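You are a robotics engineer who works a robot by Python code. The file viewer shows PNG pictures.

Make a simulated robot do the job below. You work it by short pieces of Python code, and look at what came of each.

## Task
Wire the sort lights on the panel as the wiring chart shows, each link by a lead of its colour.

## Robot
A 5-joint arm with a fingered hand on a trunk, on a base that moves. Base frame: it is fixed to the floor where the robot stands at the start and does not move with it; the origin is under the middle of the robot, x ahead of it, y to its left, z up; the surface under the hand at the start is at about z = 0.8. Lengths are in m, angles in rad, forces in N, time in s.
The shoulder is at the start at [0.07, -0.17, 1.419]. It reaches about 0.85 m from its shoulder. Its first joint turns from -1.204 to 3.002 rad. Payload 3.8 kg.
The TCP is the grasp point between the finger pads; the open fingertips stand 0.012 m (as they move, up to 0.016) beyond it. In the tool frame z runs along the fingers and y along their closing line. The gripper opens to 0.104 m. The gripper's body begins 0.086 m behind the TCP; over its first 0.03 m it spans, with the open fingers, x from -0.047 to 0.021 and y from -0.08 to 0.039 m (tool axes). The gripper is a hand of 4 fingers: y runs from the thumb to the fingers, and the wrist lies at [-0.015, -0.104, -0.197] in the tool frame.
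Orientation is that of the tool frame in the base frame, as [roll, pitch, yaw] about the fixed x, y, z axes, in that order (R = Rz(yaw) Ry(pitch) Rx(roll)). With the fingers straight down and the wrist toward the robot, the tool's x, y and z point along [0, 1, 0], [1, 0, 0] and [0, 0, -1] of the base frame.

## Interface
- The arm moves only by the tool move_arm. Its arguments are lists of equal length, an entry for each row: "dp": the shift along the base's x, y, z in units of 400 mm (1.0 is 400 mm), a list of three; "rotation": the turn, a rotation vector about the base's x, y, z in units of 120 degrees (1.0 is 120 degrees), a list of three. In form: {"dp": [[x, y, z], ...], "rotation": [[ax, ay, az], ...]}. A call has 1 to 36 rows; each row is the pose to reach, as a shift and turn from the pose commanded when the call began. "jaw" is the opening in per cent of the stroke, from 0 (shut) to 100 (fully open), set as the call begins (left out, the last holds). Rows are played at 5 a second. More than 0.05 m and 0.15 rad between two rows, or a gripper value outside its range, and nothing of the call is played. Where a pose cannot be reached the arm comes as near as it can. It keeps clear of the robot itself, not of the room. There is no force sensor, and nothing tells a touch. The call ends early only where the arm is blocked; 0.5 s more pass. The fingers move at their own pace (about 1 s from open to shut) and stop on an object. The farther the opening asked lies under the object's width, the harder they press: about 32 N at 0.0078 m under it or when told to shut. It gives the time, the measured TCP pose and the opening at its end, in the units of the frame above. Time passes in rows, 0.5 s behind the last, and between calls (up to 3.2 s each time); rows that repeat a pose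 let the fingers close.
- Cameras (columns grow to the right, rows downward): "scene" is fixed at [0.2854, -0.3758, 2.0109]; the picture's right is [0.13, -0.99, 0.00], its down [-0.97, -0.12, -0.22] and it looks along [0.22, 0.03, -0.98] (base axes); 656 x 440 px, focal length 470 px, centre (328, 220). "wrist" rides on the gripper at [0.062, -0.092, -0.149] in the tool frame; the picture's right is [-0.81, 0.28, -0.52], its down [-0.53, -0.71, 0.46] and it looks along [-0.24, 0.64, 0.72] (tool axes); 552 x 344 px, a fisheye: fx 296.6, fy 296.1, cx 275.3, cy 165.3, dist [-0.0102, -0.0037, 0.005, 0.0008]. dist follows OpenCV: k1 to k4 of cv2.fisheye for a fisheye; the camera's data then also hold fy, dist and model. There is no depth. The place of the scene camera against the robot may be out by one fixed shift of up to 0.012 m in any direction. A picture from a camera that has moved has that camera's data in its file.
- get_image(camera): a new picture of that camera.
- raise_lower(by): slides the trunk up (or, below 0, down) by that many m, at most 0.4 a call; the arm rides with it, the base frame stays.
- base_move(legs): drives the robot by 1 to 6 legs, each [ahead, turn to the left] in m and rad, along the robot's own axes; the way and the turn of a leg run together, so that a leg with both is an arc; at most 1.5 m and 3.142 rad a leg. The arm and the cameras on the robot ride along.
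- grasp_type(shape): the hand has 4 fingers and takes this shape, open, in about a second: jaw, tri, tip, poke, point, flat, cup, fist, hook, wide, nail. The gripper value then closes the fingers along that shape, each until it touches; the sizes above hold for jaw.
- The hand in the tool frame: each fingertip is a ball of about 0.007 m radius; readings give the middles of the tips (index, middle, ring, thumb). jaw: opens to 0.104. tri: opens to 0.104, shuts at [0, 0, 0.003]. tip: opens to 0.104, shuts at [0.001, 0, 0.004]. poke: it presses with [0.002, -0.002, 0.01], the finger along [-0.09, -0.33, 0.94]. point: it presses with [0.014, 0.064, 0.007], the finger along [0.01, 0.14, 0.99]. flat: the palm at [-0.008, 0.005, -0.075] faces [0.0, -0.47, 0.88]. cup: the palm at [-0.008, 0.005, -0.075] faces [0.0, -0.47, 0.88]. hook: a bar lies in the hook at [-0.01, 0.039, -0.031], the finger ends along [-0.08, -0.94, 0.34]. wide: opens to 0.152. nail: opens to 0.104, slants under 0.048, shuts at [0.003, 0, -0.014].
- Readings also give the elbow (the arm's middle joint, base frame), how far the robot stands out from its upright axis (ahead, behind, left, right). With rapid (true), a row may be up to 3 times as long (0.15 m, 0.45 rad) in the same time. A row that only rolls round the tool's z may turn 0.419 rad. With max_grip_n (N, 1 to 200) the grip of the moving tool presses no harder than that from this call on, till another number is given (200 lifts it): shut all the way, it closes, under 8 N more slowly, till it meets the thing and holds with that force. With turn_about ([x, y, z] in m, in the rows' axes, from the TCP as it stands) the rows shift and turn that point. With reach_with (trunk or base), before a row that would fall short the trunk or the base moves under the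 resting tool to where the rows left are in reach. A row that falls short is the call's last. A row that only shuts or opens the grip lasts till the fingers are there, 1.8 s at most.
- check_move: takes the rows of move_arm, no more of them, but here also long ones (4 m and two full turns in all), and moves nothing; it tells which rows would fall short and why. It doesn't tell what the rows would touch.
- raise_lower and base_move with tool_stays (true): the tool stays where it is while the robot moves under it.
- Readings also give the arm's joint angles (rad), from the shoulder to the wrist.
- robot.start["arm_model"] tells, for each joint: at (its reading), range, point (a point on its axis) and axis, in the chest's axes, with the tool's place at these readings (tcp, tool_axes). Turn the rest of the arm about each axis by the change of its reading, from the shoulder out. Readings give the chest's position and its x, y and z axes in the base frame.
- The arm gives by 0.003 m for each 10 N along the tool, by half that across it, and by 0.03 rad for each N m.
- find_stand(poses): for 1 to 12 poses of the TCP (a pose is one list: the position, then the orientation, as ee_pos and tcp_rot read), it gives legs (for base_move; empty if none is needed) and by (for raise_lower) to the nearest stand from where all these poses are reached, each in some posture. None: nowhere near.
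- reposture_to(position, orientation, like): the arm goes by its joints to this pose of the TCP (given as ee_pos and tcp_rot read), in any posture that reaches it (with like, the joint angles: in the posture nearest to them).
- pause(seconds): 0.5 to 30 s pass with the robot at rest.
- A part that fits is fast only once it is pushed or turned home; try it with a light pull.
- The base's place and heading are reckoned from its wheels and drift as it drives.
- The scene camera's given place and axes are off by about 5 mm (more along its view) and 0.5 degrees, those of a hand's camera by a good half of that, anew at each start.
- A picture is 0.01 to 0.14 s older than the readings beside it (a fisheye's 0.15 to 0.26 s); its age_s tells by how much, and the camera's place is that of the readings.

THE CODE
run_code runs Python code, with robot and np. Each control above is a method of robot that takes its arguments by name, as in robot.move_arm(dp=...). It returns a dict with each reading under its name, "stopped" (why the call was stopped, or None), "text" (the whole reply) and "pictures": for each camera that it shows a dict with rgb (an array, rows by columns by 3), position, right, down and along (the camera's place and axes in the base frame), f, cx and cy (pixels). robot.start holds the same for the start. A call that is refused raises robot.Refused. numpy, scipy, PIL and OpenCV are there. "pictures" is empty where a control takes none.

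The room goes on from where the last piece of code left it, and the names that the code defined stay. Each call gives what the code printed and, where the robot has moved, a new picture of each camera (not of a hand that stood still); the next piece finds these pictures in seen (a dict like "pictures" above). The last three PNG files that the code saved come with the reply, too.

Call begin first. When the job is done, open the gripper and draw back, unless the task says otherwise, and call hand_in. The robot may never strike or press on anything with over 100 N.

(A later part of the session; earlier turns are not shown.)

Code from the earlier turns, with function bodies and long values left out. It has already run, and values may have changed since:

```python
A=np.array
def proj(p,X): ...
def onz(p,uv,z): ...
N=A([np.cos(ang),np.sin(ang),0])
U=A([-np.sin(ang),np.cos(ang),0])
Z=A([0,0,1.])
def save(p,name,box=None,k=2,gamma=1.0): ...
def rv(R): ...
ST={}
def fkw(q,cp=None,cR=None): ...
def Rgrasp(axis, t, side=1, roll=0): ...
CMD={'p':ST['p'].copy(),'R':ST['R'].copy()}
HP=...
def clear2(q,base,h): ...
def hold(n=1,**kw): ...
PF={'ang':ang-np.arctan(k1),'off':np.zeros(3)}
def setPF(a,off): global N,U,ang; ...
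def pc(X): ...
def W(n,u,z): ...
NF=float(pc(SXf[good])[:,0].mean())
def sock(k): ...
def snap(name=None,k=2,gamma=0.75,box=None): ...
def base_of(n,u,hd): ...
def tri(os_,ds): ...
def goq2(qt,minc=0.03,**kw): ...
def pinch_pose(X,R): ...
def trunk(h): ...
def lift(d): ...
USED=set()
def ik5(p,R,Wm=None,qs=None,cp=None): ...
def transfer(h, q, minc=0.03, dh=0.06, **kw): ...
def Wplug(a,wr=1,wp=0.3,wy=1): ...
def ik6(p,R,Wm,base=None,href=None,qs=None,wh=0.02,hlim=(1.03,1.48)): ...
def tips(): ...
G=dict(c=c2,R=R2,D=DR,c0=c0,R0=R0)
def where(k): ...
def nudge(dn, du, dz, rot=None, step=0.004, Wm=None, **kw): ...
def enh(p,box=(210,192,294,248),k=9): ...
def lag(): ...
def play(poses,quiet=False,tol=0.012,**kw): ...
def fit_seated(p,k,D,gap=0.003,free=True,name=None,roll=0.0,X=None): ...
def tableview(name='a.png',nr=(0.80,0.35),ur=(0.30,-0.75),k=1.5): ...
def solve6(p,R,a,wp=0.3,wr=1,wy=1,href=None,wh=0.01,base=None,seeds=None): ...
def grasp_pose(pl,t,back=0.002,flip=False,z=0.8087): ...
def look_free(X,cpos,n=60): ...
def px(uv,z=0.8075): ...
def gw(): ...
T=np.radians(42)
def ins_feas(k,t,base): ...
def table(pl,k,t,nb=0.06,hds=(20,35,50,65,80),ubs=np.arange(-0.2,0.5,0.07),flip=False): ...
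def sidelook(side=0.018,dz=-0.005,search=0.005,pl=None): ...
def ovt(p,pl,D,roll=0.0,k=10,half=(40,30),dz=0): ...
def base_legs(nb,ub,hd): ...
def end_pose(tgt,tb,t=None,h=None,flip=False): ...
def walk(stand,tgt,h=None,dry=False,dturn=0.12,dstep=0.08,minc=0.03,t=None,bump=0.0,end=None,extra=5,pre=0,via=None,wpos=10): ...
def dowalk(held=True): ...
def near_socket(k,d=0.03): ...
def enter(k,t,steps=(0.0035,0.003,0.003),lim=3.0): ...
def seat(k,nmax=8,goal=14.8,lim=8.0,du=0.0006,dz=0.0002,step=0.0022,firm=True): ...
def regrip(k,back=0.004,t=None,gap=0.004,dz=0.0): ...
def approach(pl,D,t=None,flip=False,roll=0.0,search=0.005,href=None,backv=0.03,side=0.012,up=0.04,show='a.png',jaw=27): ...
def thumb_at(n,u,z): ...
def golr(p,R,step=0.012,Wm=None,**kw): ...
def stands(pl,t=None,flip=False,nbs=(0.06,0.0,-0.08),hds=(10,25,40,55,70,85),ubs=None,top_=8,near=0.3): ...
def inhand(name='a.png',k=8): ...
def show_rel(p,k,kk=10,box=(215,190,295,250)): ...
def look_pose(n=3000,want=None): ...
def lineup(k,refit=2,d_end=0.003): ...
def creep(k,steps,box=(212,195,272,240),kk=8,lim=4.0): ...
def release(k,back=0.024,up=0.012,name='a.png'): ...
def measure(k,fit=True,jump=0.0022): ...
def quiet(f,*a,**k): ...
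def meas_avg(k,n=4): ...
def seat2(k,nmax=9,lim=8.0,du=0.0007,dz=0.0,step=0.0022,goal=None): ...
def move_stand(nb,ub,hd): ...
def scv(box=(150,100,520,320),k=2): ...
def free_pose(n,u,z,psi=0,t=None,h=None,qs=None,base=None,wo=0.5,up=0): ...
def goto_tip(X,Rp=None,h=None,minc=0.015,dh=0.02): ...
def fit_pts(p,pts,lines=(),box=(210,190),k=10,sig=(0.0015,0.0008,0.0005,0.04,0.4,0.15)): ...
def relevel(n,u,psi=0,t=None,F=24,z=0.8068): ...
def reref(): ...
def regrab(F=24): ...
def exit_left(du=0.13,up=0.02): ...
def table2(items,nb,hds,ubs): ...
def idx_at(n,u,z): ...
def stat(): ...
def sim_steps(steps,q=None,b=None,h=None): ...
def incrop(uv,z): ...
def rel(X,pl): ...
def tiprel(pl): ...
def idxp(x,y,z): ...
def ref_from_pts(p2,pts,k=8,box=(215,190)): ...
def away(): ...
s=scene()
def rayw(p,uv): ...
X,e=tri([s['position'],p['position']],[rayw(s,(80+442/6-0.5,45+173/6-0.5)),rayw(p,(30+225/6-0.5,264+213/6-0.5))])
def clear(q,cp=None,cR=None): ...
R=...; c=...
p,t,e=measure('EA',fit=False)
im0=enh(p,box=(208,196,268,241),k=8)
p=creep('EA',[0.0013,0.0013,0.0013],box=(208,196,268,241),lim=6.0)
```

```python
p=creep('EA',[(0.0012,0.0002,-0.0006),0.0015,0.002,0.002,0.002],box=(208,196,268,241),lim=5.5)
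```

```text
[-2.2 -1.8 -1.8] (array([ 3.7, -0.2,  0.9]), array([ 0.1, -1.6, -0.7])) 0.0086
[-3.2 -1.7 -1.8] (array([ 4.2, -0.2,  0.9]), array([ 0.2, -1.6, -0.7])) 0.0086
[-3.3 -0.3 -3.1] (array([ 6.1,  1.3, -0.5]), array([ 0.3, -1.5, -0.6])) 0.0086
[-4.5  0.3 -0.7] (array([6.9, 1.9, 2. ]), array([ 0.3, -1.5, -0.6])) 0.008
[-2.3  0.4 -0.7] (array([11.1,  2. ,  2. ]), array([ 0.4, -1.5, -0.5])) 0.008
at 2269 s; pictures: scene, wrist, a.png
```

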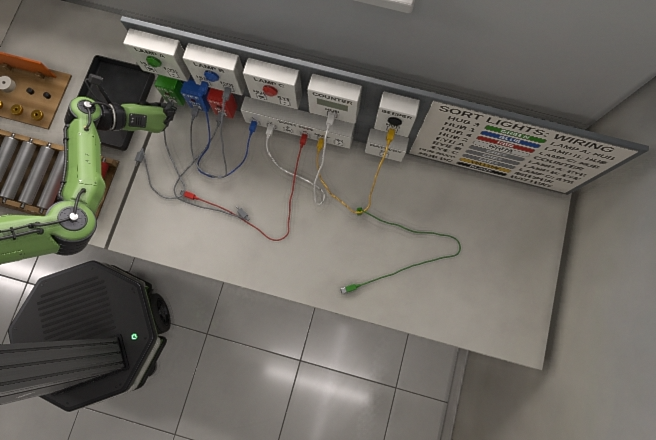

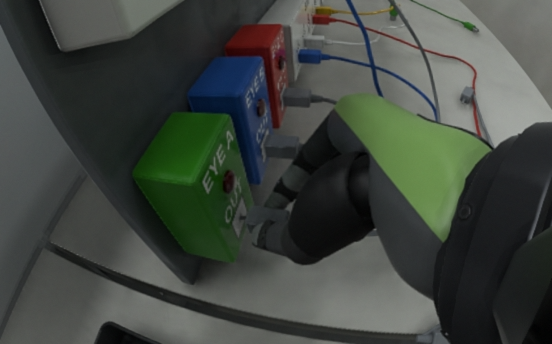

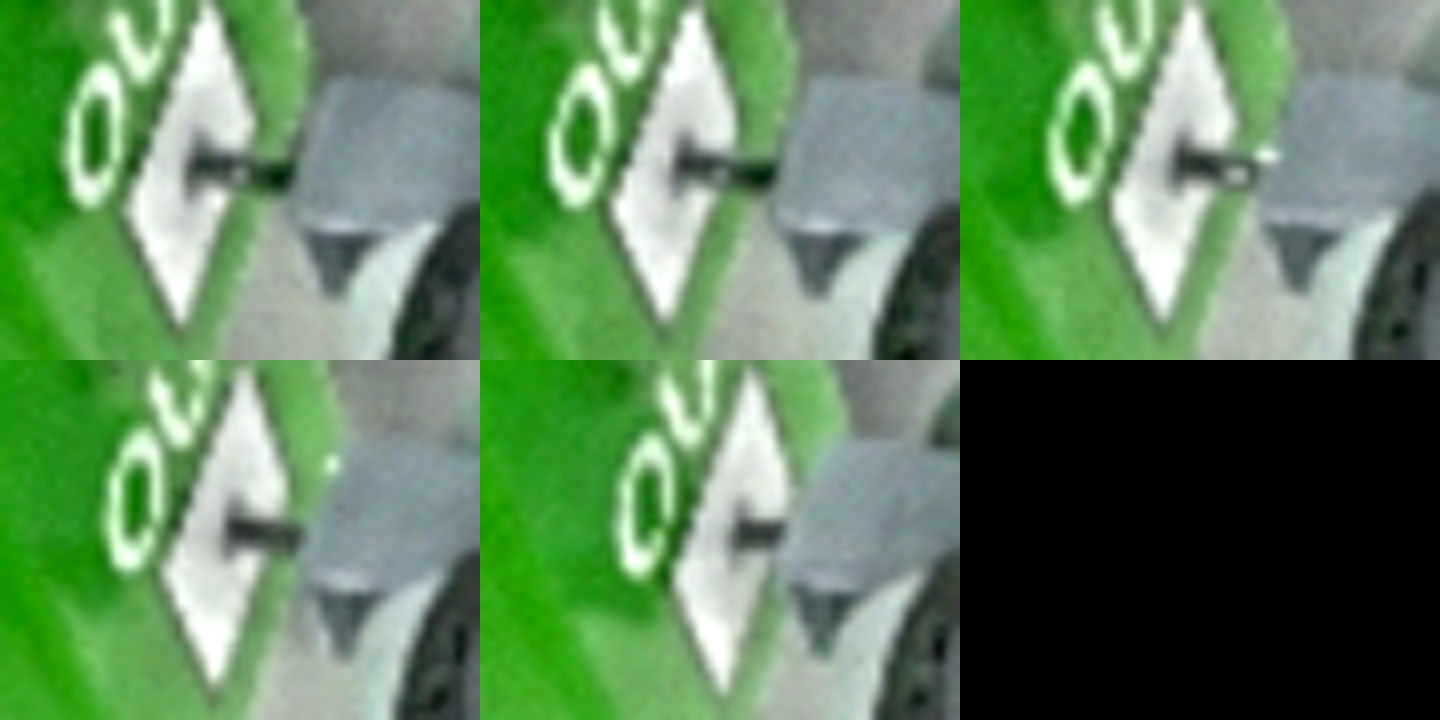

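```python
setPF(PF['ang'],PF['off']+0.001*N+0.0016*U)
nudge(0.0018,0,-0.0003); hold(1); print(lag(),where('EA'),gw())
g=regrip('EA',gap=0.006); hold(1); p=snap(); save(enh(p,box=(205,185,300,260),k=8),'a.png',k=1)
```

```text
[-4.4  0.4 -1.7] (array([9.8, 0.2, 0.6]), array([ 0.4, -1.3, -0.7])) 0.0074
no socket seen
EA gap mm 5.9 off [ 0.9 -0.4] pitch,yaw [-0.6 -1.6] cost 0.18
regripped 0.008 [-2.4 -0.2 -1.5] (array([ 8.3, -0.7, -0.8]), array([2.1, 1.7, 0.2]))
at 2277 s; pictures: scene, wrist, b.png, a.png
```

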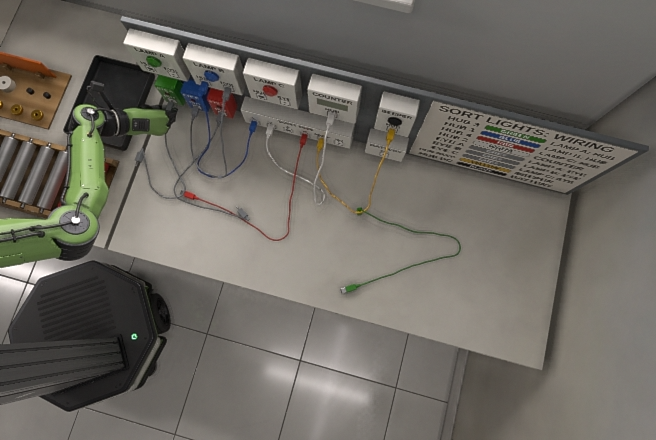

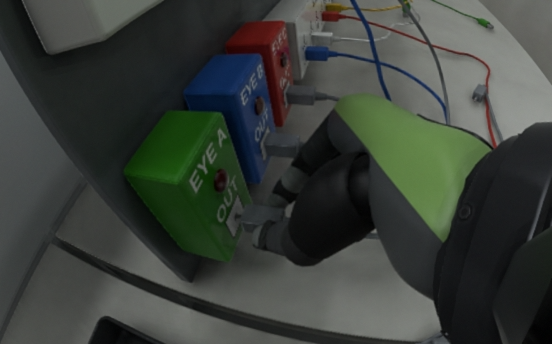

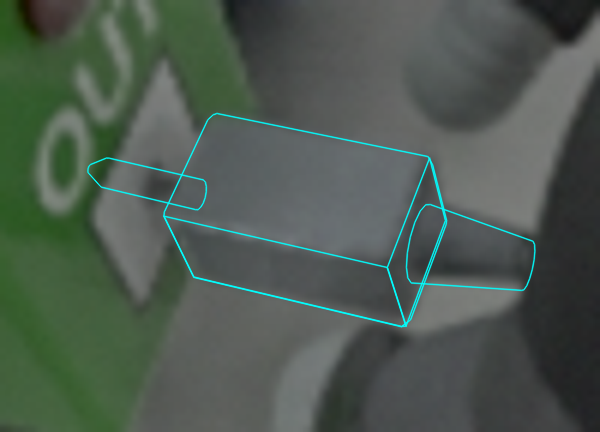

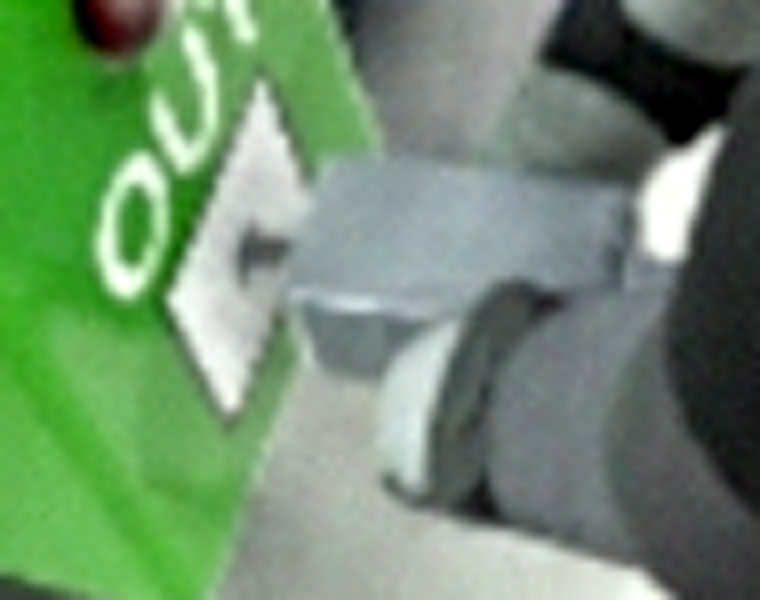

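```python
p=seat2('EA',lim=8.5,du=0.0005,goal=17.5)
```

```text
[-4.3 -0.8 -1.6] [ 8.6 -0.8 -0.9] 0.008
[-5.4 -0.2 -2.8] [ 9.7  0.4 -2.1] 0.0075
[-7.1 -1.3 -2.1] [10.2 -0.2 -1.5] 0.0068
[-9.2 -0.7 -2.1] [10.3  0.9 -1.5] 0.0084
[-10.9  -1.1  -2. ] [10.8  0.8 -1.4] 0.0084
[-11.3  -0.9  -2.4] [12.5  1.4 -1.7] 0.0071
at 2280 s; pictures: scene, wrist, a.png
```

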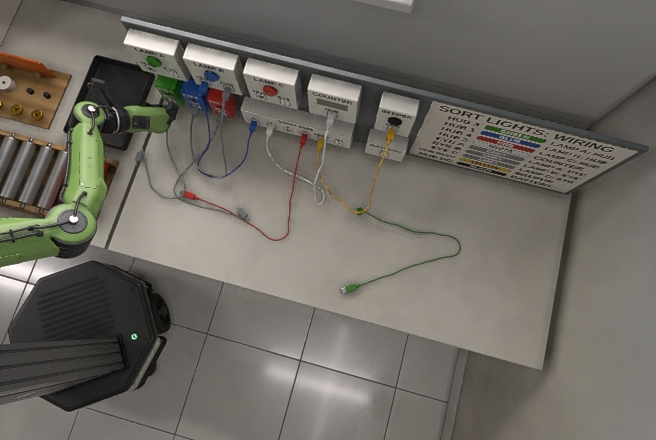

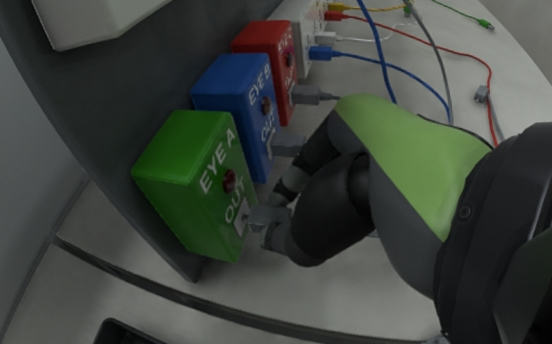

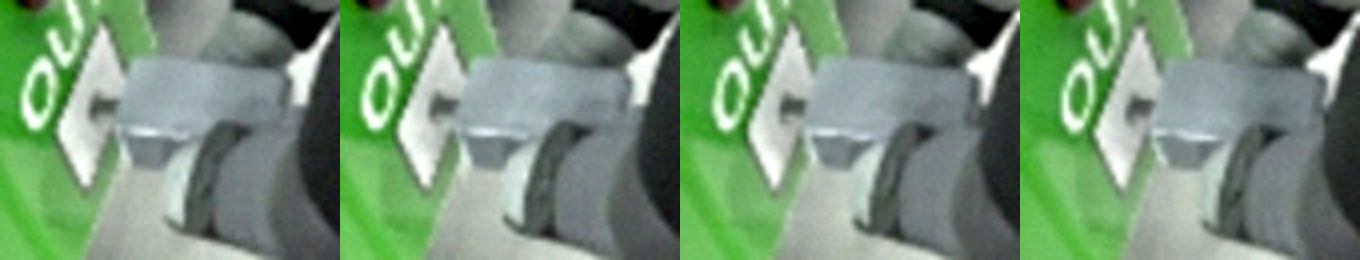

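```python
p=seat2('EA',nmax=3,lim=3.5,du=0.0002,dz=0.0003,goal=19.0,step=0.002)
```

```text
[-10.6  -1.9  -3.3] [15.3  0.6 -2.3] 0.008
STOP? None err [-0.0128 -0.0013 -0.0022] [-0.008   0.009  -0.0124] []
[-12.6  -2.6  -2.2] [15.3  0.1 -1. ] 0.007
STOP? None err [-0.0124  0.0002 -0.0028] [-0.0098  0.0048 -0.0137] []
[-12.4  -1.1  -2.8] [17.5  1.7 -1.2] 0.0065
STOP? None err [-0.0122  0.0002 -0.0028] [-0.0098  0.0048 -0.0137] []
at 2282 s; pictures: scene, wrist, a.png
```

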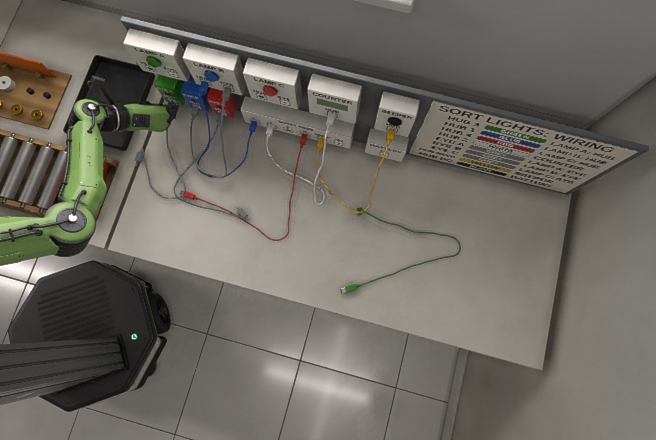

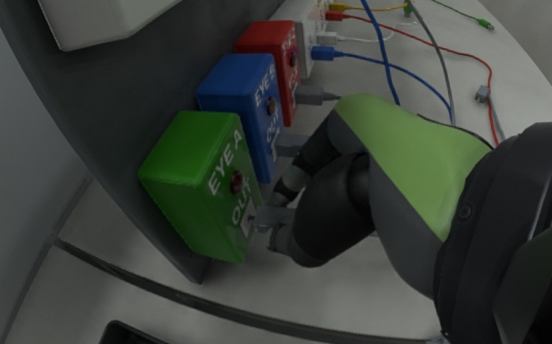

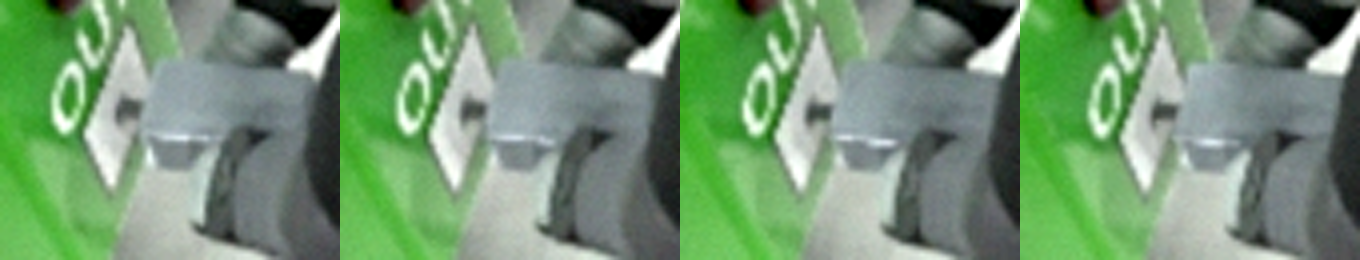

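```python
l_=lag()*1e-3; nudge(l_[0]*0.8-0.004,0,0); hold(1); print(lag(),where('EA'),gw())
pg,_=pinch_pose(sock('EA')-0.023*N,Rgrasp(N,np.radians(50))); Rg=Rgrasp(N,np.radians(50)); h,q,B,ep,er=ik6(pg,Rg,Wplug(N,1,1,1),href=ST['cp'][2],qs=ST['q'],wh=0.003); print(h,np.round(q,2),er,ST['cp'][2])
q=ik5(pg,Rg,Wplug(N,1,1,1)); print(np.round(q,2),np.degrees(Wplug(N,1,1,1)@rv(fkw(q)[1]@Rg.T)),clear(q))
hold(3,jaw=27); p=snap(); save(enh(p,box=(205,185,300,260),k=8),'a.png',k=1)
```

```text
[-0.9 -1.6 -2.5] (array([15.3,  1.6, -0.7]), array([2.3, 1.7, 0.4])) 0.0076
1.2185947694177108 [-0.3   1.09  1.67 -1.37  2.84] [0. 0. 0.] 1.2971
[-0.2   0.92  1.46 -1.17  2.71] [5.5773 5.2742 1.3381] (np.float64(0.03638348063078578), np.float64(0.017539950167259177), np.float64(0.9885652486917285), np.float64(0.027094452471055797))
at 2286 s; pictures: scene, wrist, a.png
```

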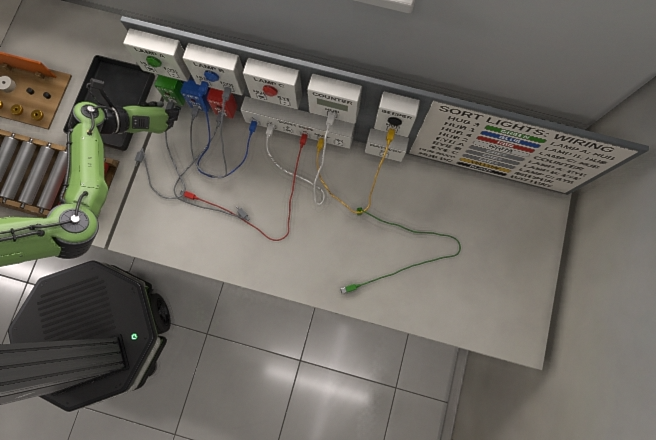

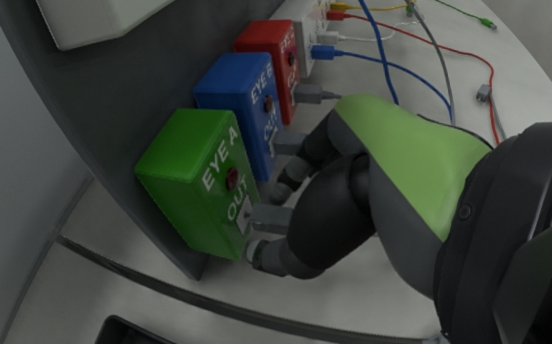

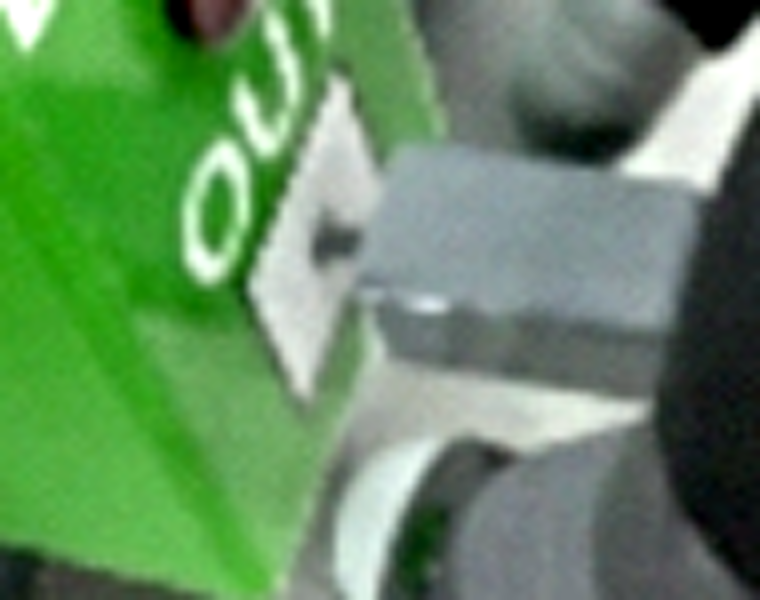

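```python
t50=np.radians(50); Wm=Wplug(N,1,1,1)
golr(CMD['p']-0.02*N+0.022*Z,CMD['R'],Wm=Wm)
cp=ST['cp'].copy(); cp[2]=1.22; qa=ik5(pg-0.015*N+0.022*Z,Rg,Wm,qs=A([-0.3,1.09,1.67,-1.37,2.84]),cp=cp); print(np.round(qa,2),np.round(clear(qa,cp),3))
ok=transfer(1.22,qa,minc=0.012,dh=0.014); print(ok); stat()
if ok:
    golr(pg-0.006*N+0.003*Z,Rg,Wm=Wm); hold(1); p=snap(); USED.add('EA'); x,X=fit_seated(p,'EA',G['D'],gap=0.006,name='b.png'); USED.discard('EA'); print(lag()); save(enh(p,box=(205,185,300,260),k=8),'a.png',k=1)
```

```text
[-0.39  1.16  1.77 -1.45  2.95] [0.063 0.032 0.949 0.031]
True
tool [0.737 0.209 0.879] base [0.057 0.517 1.222] 35.0 gw 0.0288
no socket seen
EA gap mm 5.4 off [ 0.4 -0.3] pitch,yaw [-0.3 -0.5] cost 0.26
[-0.9 -0.8 -3.5]
at 2298 s; pictures: scene, wrist, b.png, a.png
```

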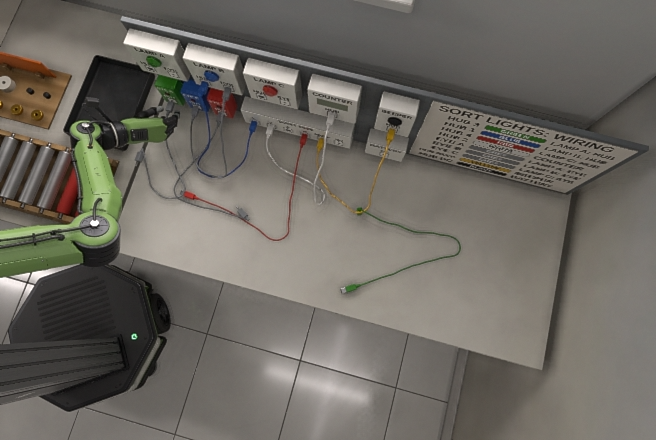

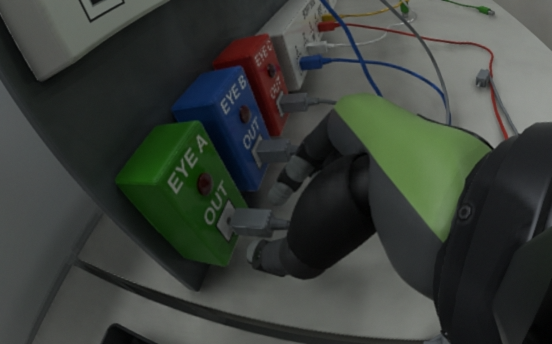

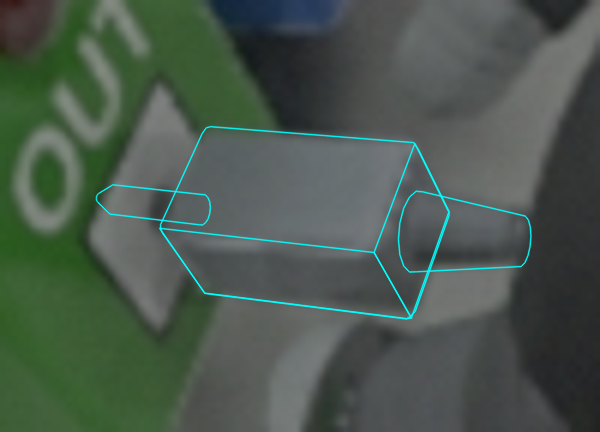

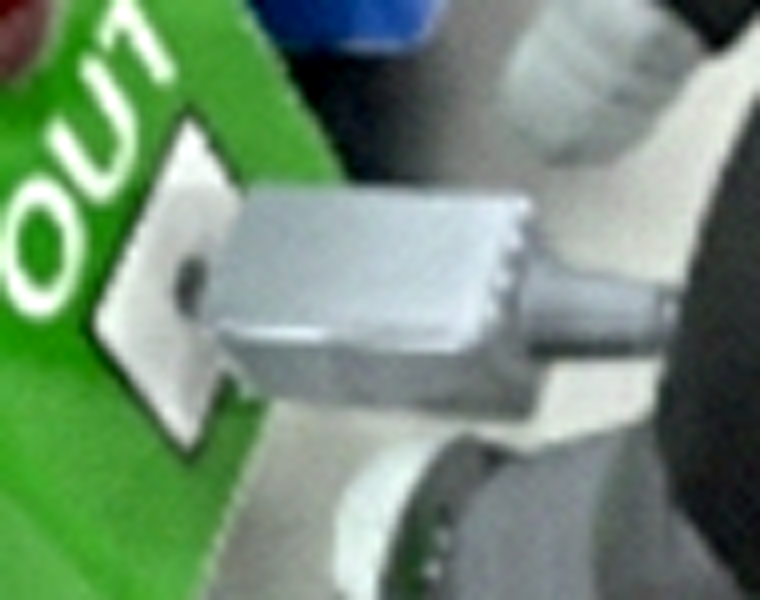

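```python
def grip_at(k,gap,Rg,back=0.004,du=0.0,dz=0.0):
    D=G['D']; ctr=sock(k)-(gap+D['L']/2)*N+du*U+dz*Z; pg,_=pinch_pose(ctr-back*N,Rg); Wm=Wplug(N,1,1,1); off=ST['p']-CMD['p']
    golr(pg-off,Rg,Wm=Wm); hold(1); e=ST['p']-pg; print('off',np.round([e@N*1e3,e@U*1e3,e[2]*1e3],1))
    if np.linalg.norm(e)>0.0015: golr(CMD['p']-0.6*e,Rg,Wm=Wm); hold(1); e=ST['p']-pg; print('off',np.round([e@N*1e3,e@U*1e3,e[2]*1e3],1))
    hold(2,jaw=0,max_grip_n=10); hold(2,jaw=0,max_grip_n=200)
    G['c']=Rg.T@(ctr-pg); G['R']=Rg.T@np.stack([N,U,Z],1); print('regripped',gw(),lag(),where(k))
def seat3(k,nmax=8,lim=9.0,step=0.002,goal=17.5,amp=0.0009,du=0.0002,dz=0.0002,b=None):
    b=lag()[0] if b is None else b; ims=[]; Wm=Wplug(N,1,1,1)
    for i in range(nmax):
        p0=CMD['p'].copy(); R0=CMD['R']; p1=p0+step*N+du*U+dz*Z; P=[]; q=ST['q']
        pts=[p1]+([p1+amp*(np.cos(t_)*U+np.sin(t_)*Z) for t_ in (0,1.57,3.14,4.71)]+[p1] if lag()[0]-b<-2.5 else [])
        for x_ in pts: q=ik5(x_,R0,Wm,q); P.append((x_,fkw(q)[1]))
        play(P,tol=0.02); print(lag(),where(k)[0],gw()); p=snap(); ims.append(enh(p,box=(215,190,300,255),k=4))
        if lag()[0]-b<-lim or gw()<0.004 or where(k)[0][0]>goal: break
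    ims=ims[-4:]; save(np.hstack(ims),'a.png',k=1); return p
grip_at('EA',0.0055,Rg,back=0.004,du=0.0004,dz=-0.0003); B0=lag()[0]; p=seat3('EA',nmax=6,lim=8.5)
```

```text
off [-0.9  0.5 -0. ]
regripped 0.0064 [-1.7 -1.2 -3.3] (array([ 7.9,  0.1, -0.1]), array([0.3, 0.2, 0.2]))
[-2.9 -2.7 -4.7] [ 8.6 -1.2 -1.4] 0.0064
[-4.9 -2.1 -3.8] [ 8.7 -0.4 -0.3] 0.0071
[-3.3 -1.8 -4.6] [12.3 -0.1 -1. ] 0.0096
[-5.9 -1.6 -4.6] [11.7  0.2 -0.8] 0.0096
[-4.6 -2.8 -4.5] [15.  -0.7 -0.6] 0.0088
[-6.3 -3.  -4.4] [15.3 -0.7 -0.3] 0.0088
at 2307 s; pictures: scene, wrist, a.png
```

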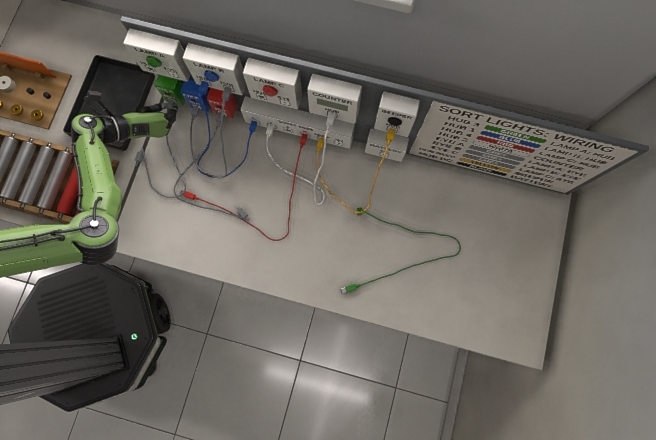

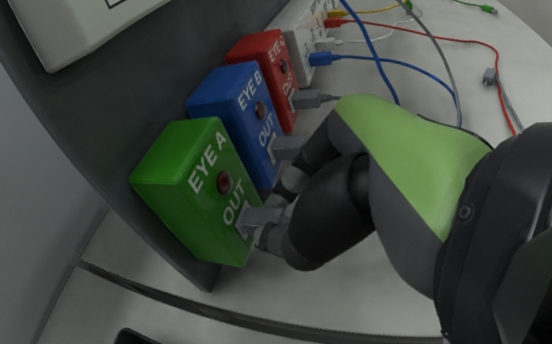

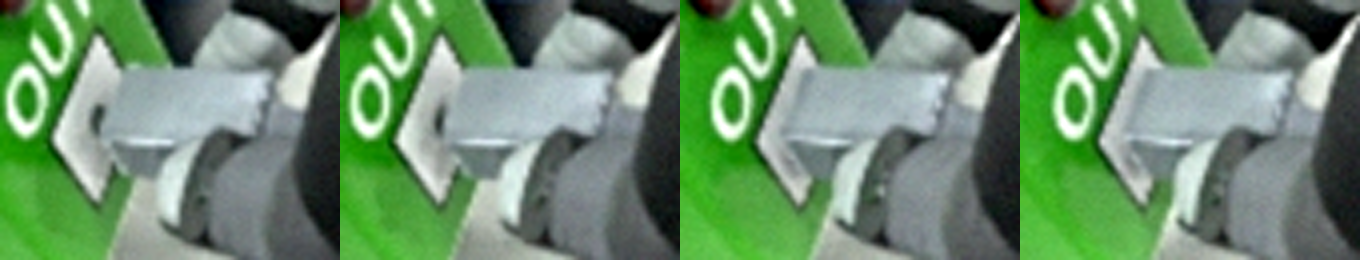

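```python
p=seat3('EA',nmax=1,b=B0); p,x=release('EA')
```

```text
[-8.5 -1.6 -4.7] [15.   0.7 -0.3] 0.0094
unloaded [-2.  -1.  -2.4]
no socket seen
EA gap mm -1.0 off [ 0.5 -0.2] pitch,yaw [-0.1 -0.3] cost 0.28
at 2313 s; pictures: scene, wrist, a.png, b.png
```

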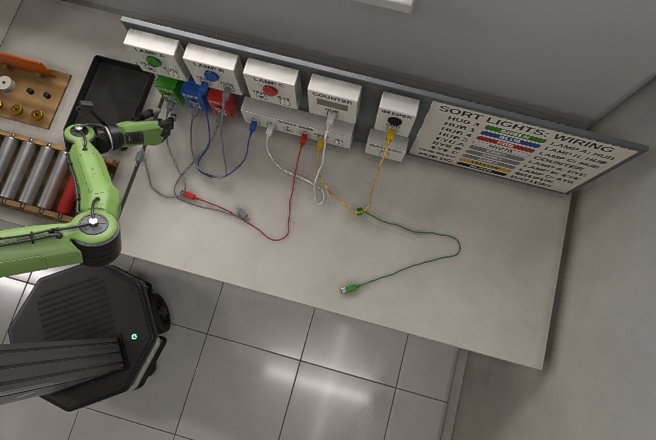

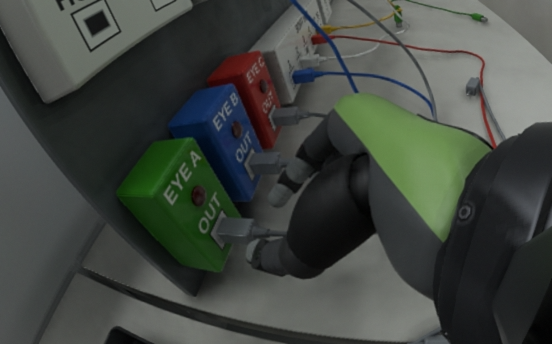

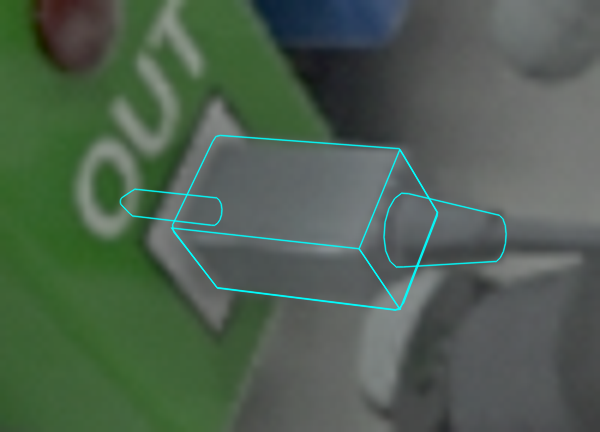

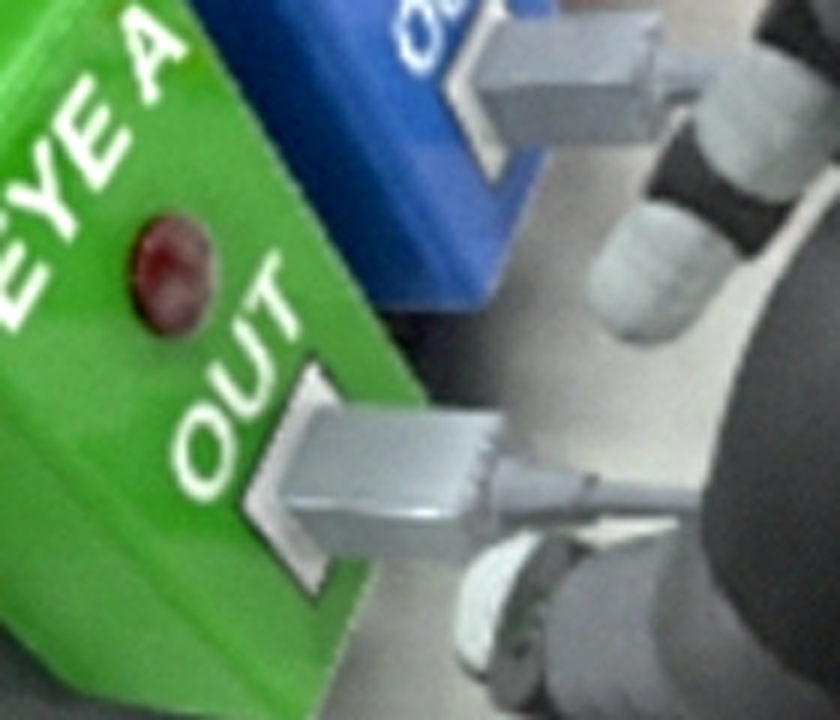

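```python
print(away()); stat(); s=tableview(nr=(0.80,0.45),ur=(0.36,-0.12),k=3.0)
```

```text
True
tool [0.466 0.568 1.108] base [0.057 0.517 1.447] 35.0 gw 0.0287
at 2325 s; pictures: scene, wrist, a.png
```

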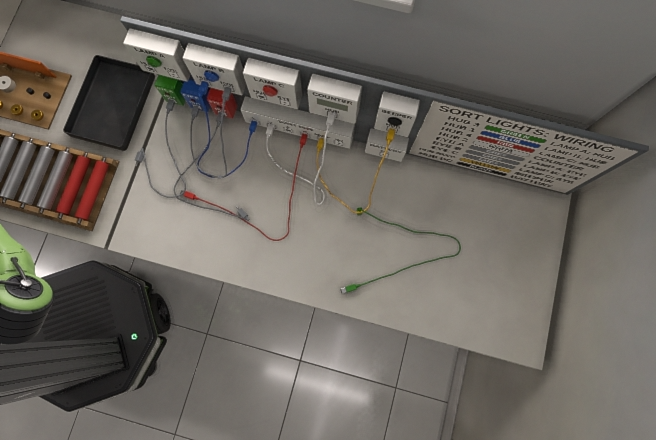

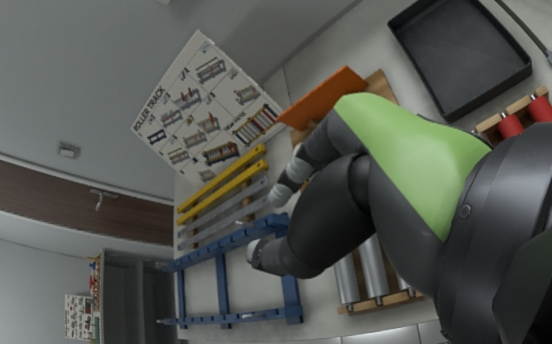

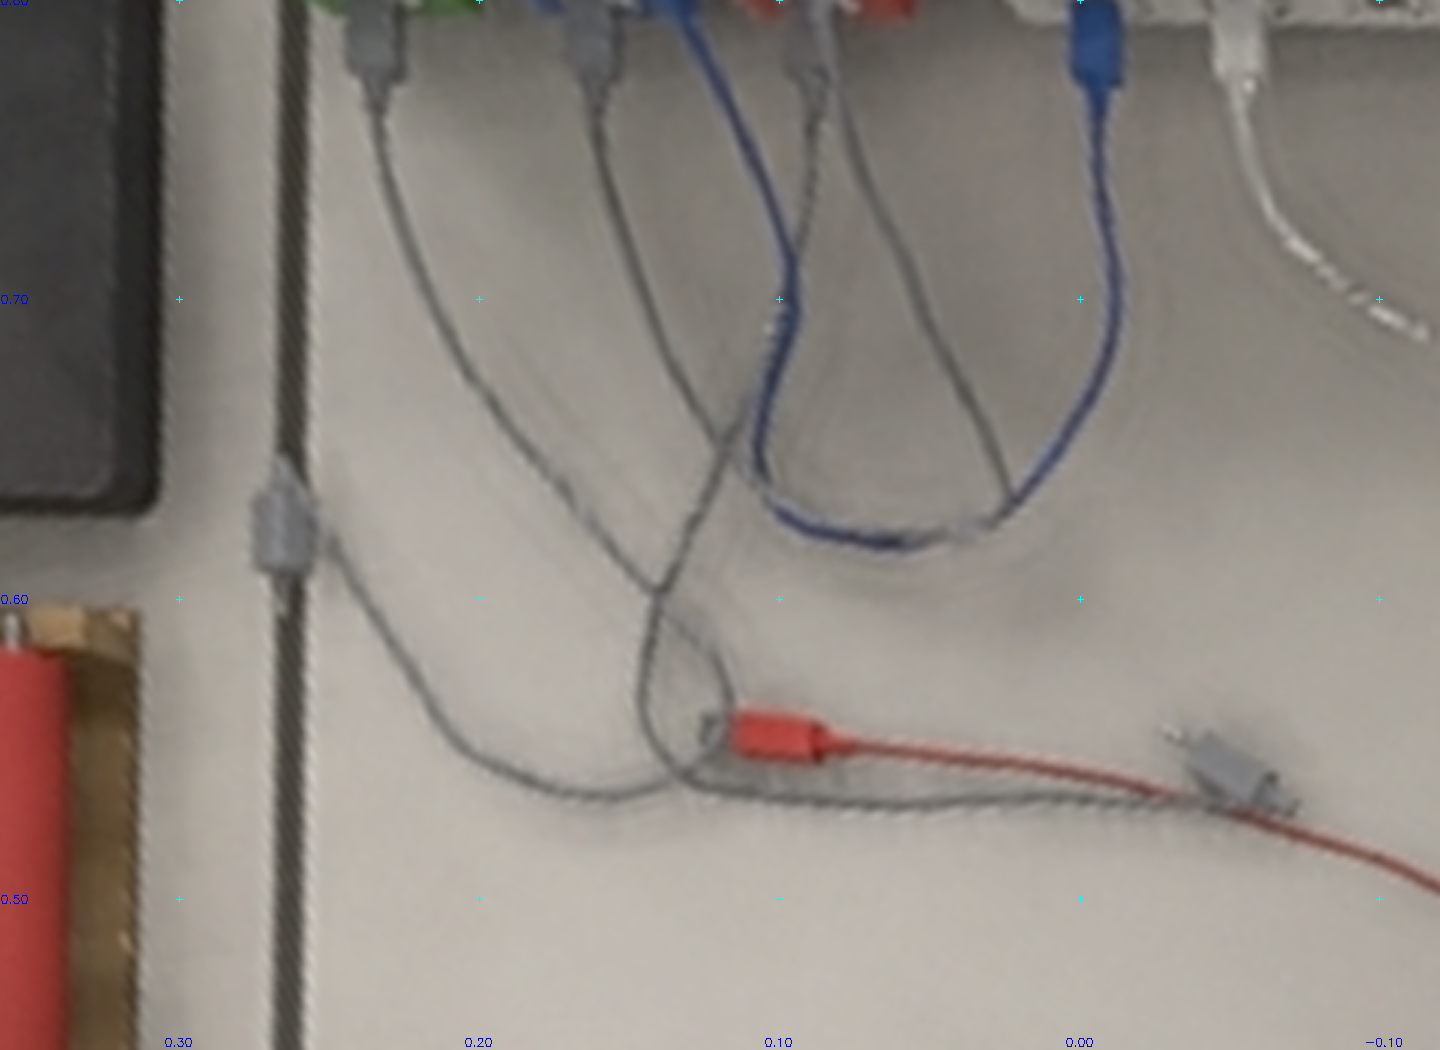

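```python
PL=(0.625,0.265,180)
for hd in (20,28,35): 
    b=base_of(0.057,0.517,np.radians(hd))
    for psi in (0,20,40):
        p_,R_,a_=grasp_pose((0.635,0.262,psi),T); s_=solve6(p_,R_,a_,base=b,wp=1,href=1.25,wh=0.004)
        print(hd,psi,'-' if s_ is None else (round(s_[1],2),np.round(s_[2],2).tolist(),np.round(s_[3]).tolist(),np.round(clear2(s_[2],b,s_[1]),3).tolist()))
table2([(0.61,0.24,70),(0.61,0.24,95),(0.61,0.24,120)],0.057,(20,35,50),(0.517,))
```

```text
20 0 -
20 20 (np.float64(1.13), [-0.27, 0.95, 2.18, -1.44, 2.32], [0.0, 0.0, 0.0], [0.0, 0.121, 0.915, 0.0])
20 40 (np.float64(1.18), [-0.5, 1.12, 2.01, -0.88, 2.37], [0.0, 0.0, 0.0], [0.0, 0.103, 0.879, 0.0])
28 0 (np.float64(1.13), [-0.26, 0.98, 2.19, -1.84, 2.63], [0.0, 0.0, 0.0], [0.0, 0.141, 0.942, 0.0])
28 20 (np.float64(1.17), [-0.65, 1.28, 2.14, -1.34, 2.88], [0.0, 0.0, -0.0], [0.0, 0.121, 0.897, 0.0])
28 40 (np.float64(1.25), [-0.66, 1.15, 1.86, -0.8, 2.55], [5.0, 6.0, -1.0], [0.0, 0.105, 0.898, 0.0])
35 0 (np.float64(1.2), [-0.52, 1.04, 2.06, -1.67, 2.93], [0.0, 0.0, 0.0], [0.0, 0.141, 0.944, 0.0])
35 20 (np.float64(1.23), [-0.75, 1.2, 1.99, -1.28, 2.95], [1.0, 5.0, -2.0], [0.0, 0.123, 0.924, 0.0])
35 40 (np.float64(1.48), [-0.13, 0.57, 0.6, 0.16, 1.93], [9.0, 2.0, 6.0], [0.0, 0.1, 1.014, 0.0])
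20 0.52 h 1.23 q [-0.64, 1.22, 1.65, -0.05, 2.19] e [0, 0, 0] c [0.11, 0.87] | h 1.17 q [-0.72, 1.5, 1.47, 0.47, 2.19] e [0, 0, 0] c [0.11, 0.87] | h 1.07 q [-0.71, 1.76, 1.27, 1.0, 2.16] e [0, 0, 0] c [0.08, 0.87]
35 0.52 h 1.40 q [-0.45, 0.77, 0.91, 0.39, 1.87] e [0, 0, 0] c [0.11, 0.95] | h 1.28 q [-0.72, 1.13, 1.09, 0.66, 1.99] e [0, 0, 0] c [0.11, 0.89] | h 1.19 q [-0.83, 1.41, 0.99, 1.09, 1.95] e [0, 0, 0] c [0.08, 0.87]
50 0.52 h 1.43 q [-0.25, 0.68, 0.08, 0.9, 1.9] e [2, 1, 1] c [0.11, 0.94] | h 1.34 q [-0.6, 0.87, 0.49, 1.02, 1.89] e [0, 0, 0] c [0.11, 0.89] | h 1.24 q [-0.82, 1.13, 0.58, 1.32, 1.86] e [0, 0, 0] c [0.08, 0.87]
at 2325 s; pictures: none, as the robot has not moved
```

```python
X=W(0.625,0.265,0.807); cands=look_free(X,W(0.52,0.24,1.02)); print([(round(c,4),np.round(q,2).tolist(),np.round(pc(fkw(q)[0])[0],2).tolist(),np.round(clear(q),2).tolist()) for c,q in cands[:5]])
p_,R_,a_=grasp_pose((0.60,0.245,10),np.radians(30),z=0.90); s_=solve6(p_,R_,a_,wp=1,href=1.35,wh=0.004); print(s_)
```

```text
[]
(np.float64(0.6201283383671728), np.float64(1.3709759554012317), array([-0.6224,  0.9604,  1.9185, -1.4055,  2.7328]), array([-0., -0.,  0.]))
at 2325 s; pictures: none, as the robot has not moved
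```

```python
cp=ST['cp'].copy(); cp[2]=s_[1]; print(np.round(clear(s_[2],cp),3))
if goq2(s_[2],minc=0.04) and trunk(s_[1]):
    hold(1); p=snap(); uv=proj(p,X)[0].astype(int); print(uv); save(enh(p,box=(uv[0]-55,uv[1]-45,uv[0]+55,uv[1]+45),k=9),'a.png',k=1); stat()
```

```text
[0.084 0.167 0.94  0.034]
[226 277]
tool [0.595 0.243 0.9  ] base [0.057 0.516 1.371] 35.0 gw 0.0287
at 2332 s; pictures: scene, wrist, a.png
```

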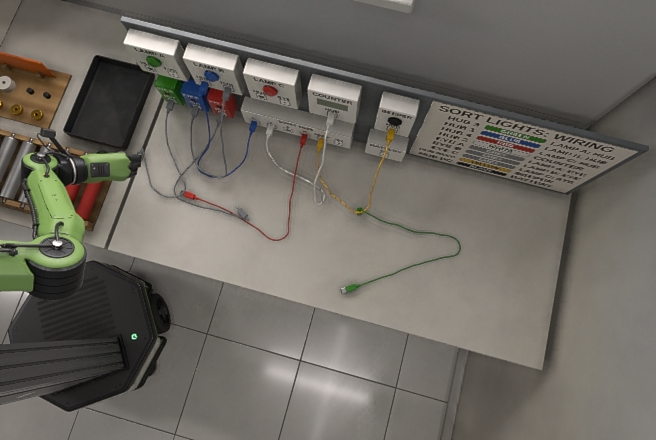

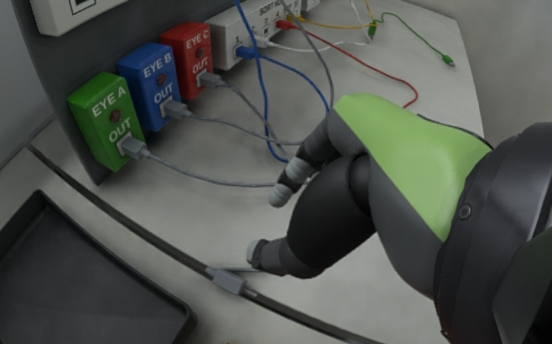

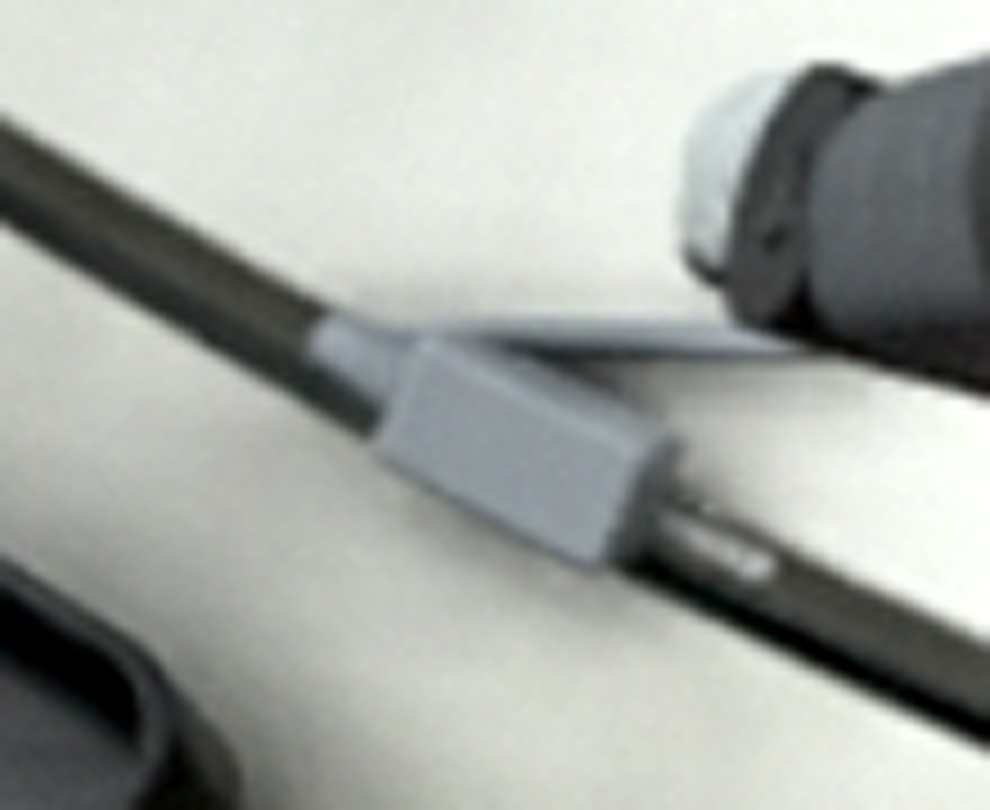

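```python
bo=A([171,232]); f_=lambda uv,z: np.round(pc(onz(p,[(A(uv)+0.5)/9-0.5+bo],z))[0],4)
print('top edge',f_((432,342),0.8155),f_((642,457),0.8155),'tip',f_((772,572),0.8055),'junction',f_((315,335),0.8055),'cord',f_((600,335),0.803),f_((780,345),0.803))
print('gap',f_((0,120),0.8005),f_((0,222),0.8005),f_((985,640),0.8005),f_((985,742),0.8005),'tray',f_((150,650),0.828))
t22=np.radians(22)
for psi in (60,75,90):
    for X_ in ((0.653,0.29),(0.63,0.23)):
        p_,R_,a_=grasp_pose((*X_,psi),t22,back=0,z=0.808); s_=solve6(p_,R_,a_,wp=1,href=1.3,wh=0.004)
        if s_ is None: print(psi,'-'); continue
        cp=ST['cp'].copy(); cp[2]=s_[1]; Xh=pc(p_+HP@R_.T); print(psi,X_,round(s_[1],3),np.round(s_[2],2),np.round(s_[3]),np.round(clear(s_[2],cp),3),np.round(Xh[Xh[:,1]>0.3],3).tolist())
```

```text
top edge [0.6324 0.2646 0.8155] [0.6086 0.265  0.8155] tip [0.5937 0.267  0.8055] junction [0.6463 0.2673 0.8055] cord [0.6215 0.2519 0.803 ] [0.6048 0.2441 0.803 ]
gap [0.6925 0.263  0.8005] [0.6851 0.2731 0.8005] [0.5725 0.2625 0.8005] [0.5678 0.2722 0.8005] tray [0.6349 0.3072 0.828 ]
60 (0.653, 0.29) 1.259 [-0.88  1.42  1.8  -0.67  2.53] [-0. -0.  0.] [0.    0.072 0.931 0.   ] [[0.602, 0.322, 0.802], [0.575, 0.316, 0.913], [0.584, 0.355, 0.981], [0.554, 0.338, 0.992]]
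60 (0.63, 0.23) 1.358 [-0.63  0.96  1.42 -0.39  2.01] [0. 0. 0.] [0.    0.095 0.938 0.038] []
75 (0.653, 0.29) 1.279 [-0.8   1.3   1.65 -0.36  2.19] [-0. -0.  0.] [0.    0.067 0.925 0.   ] [[0.596, 0.308, 0.802], [0.57, 0.335, 0.981], [0.545, 0.311, 0.992]]
75 (0.63, 0.23) 1.332 [-0.73  1.1   1.4  -0.14  1.99] [0. 0. 0.] [0.    0.09  0.923 0.052] []
90 (0.653, 0.29) 1.274 [-0.82  1.35  1.53 -0.06  2.05] [-0. -0. -0.] [0.    0.066 0.927 0.008] [[0.561, 0.312, 0.981]]
90 (0.63, 0.23) 1.309 [-0.8   1.21  1.34  0.13  1.91] [ 0. -0.  0.] [0.    0.089 0.92  0.068] []
at 2332 s; pictures: none, as the robot has not moved
```

```python
hold(2,jaw=0,max_grip_n=5); print(gw())
p_,Rp,ap=grasp_pose((0.648,0.287,88),t22,back=0,z=0.808); s_=solve6(p_,Rp,ap,wp=1,href=1.29,wh=0.004); _,h,q,er=s_; print(h,np.round(q,2),er)
if trunk(1.42) and goq2(q,minc=0.03) and trunk(h+0.04):
    hold(1); p=snap(); stat(); print(np.round(pc(tips())[[0,3]],4)); save(enh(p,box=(190,160,340,290),k=6),'a.png',k=1)
```

```text
-0.0052
1.2807803624335945 [-0.81  1.31  1.54 -0.09  2.04] [-0. -0. -0.]
tool [0.645 0.284 0.848] base [0.058 0.517 1.321] 35.0 gw -0.0052
[[0.6478 0.2876 0.8445]
 [0.6379 0.2864 0.8456]]
at 2341 s; pictures: scene, wrist, a.png
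```

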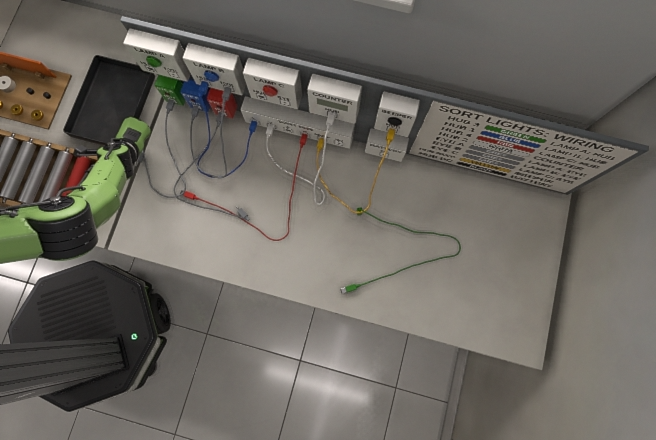

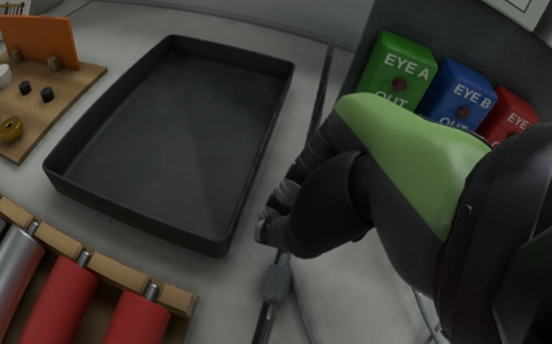

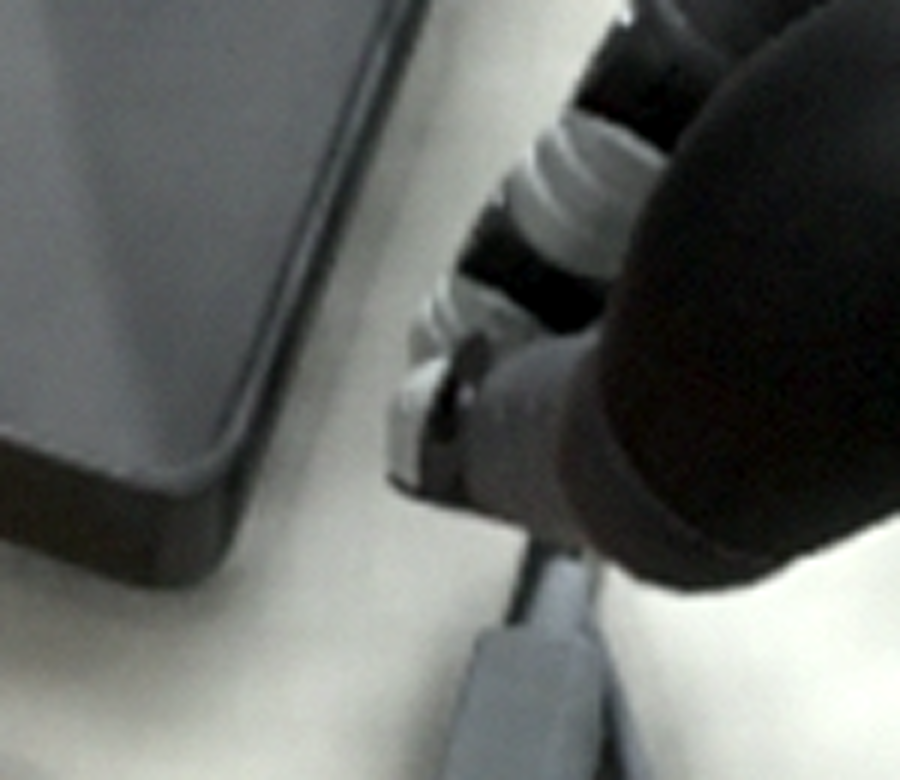

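```python
Wm=Wplug(ap,0.5,0.5,0.3); R_=CMD['R']; golr(CMD['p']+0.003*N,R_,Wm=Wm)
lift(-0.025); dz=tips()[[0,3],2].min()-0.8088; lift(-dz); hold(1); print(np.round(pc(tips())[[0,3]],4))
ims=[enh(snap(),box=(200,170,340,300),k=3)]
for dn,du in ((0,-0.016),(0,-0.012),(-0.004,-0.012)):
    golr(CMD['p']+dn*N+du*U,R_,step=0.003,Wm=Wm); hold(1); print(np.round(pc(tips())[[0,3]],4),lag()); ims.append(enh(snap(),box=(200,170,340,300),k=3))
save(np.hstack(ims),'a.png',k=1)
```

```text
[[0.6511 0.2863 0.8096]
 [0.6412 0.2851 0.8105]]
[[0.652  0.2704 0.8084]
 [0.6422 0.2692 0.8096]] [-2.1 -2.5 -2.9]
[[0.6514 0.2581 0.8085]
 [0.6416 0.2566 0.8099]] [-2.6 -2.9 -2.8]
[[0.6458 0.2471 0.8086]
 [0.6365 0.2455 0.8102]] [-4.  -2.  -2.7]
at 2349 s; pictures: scene, wrist, a.png
```

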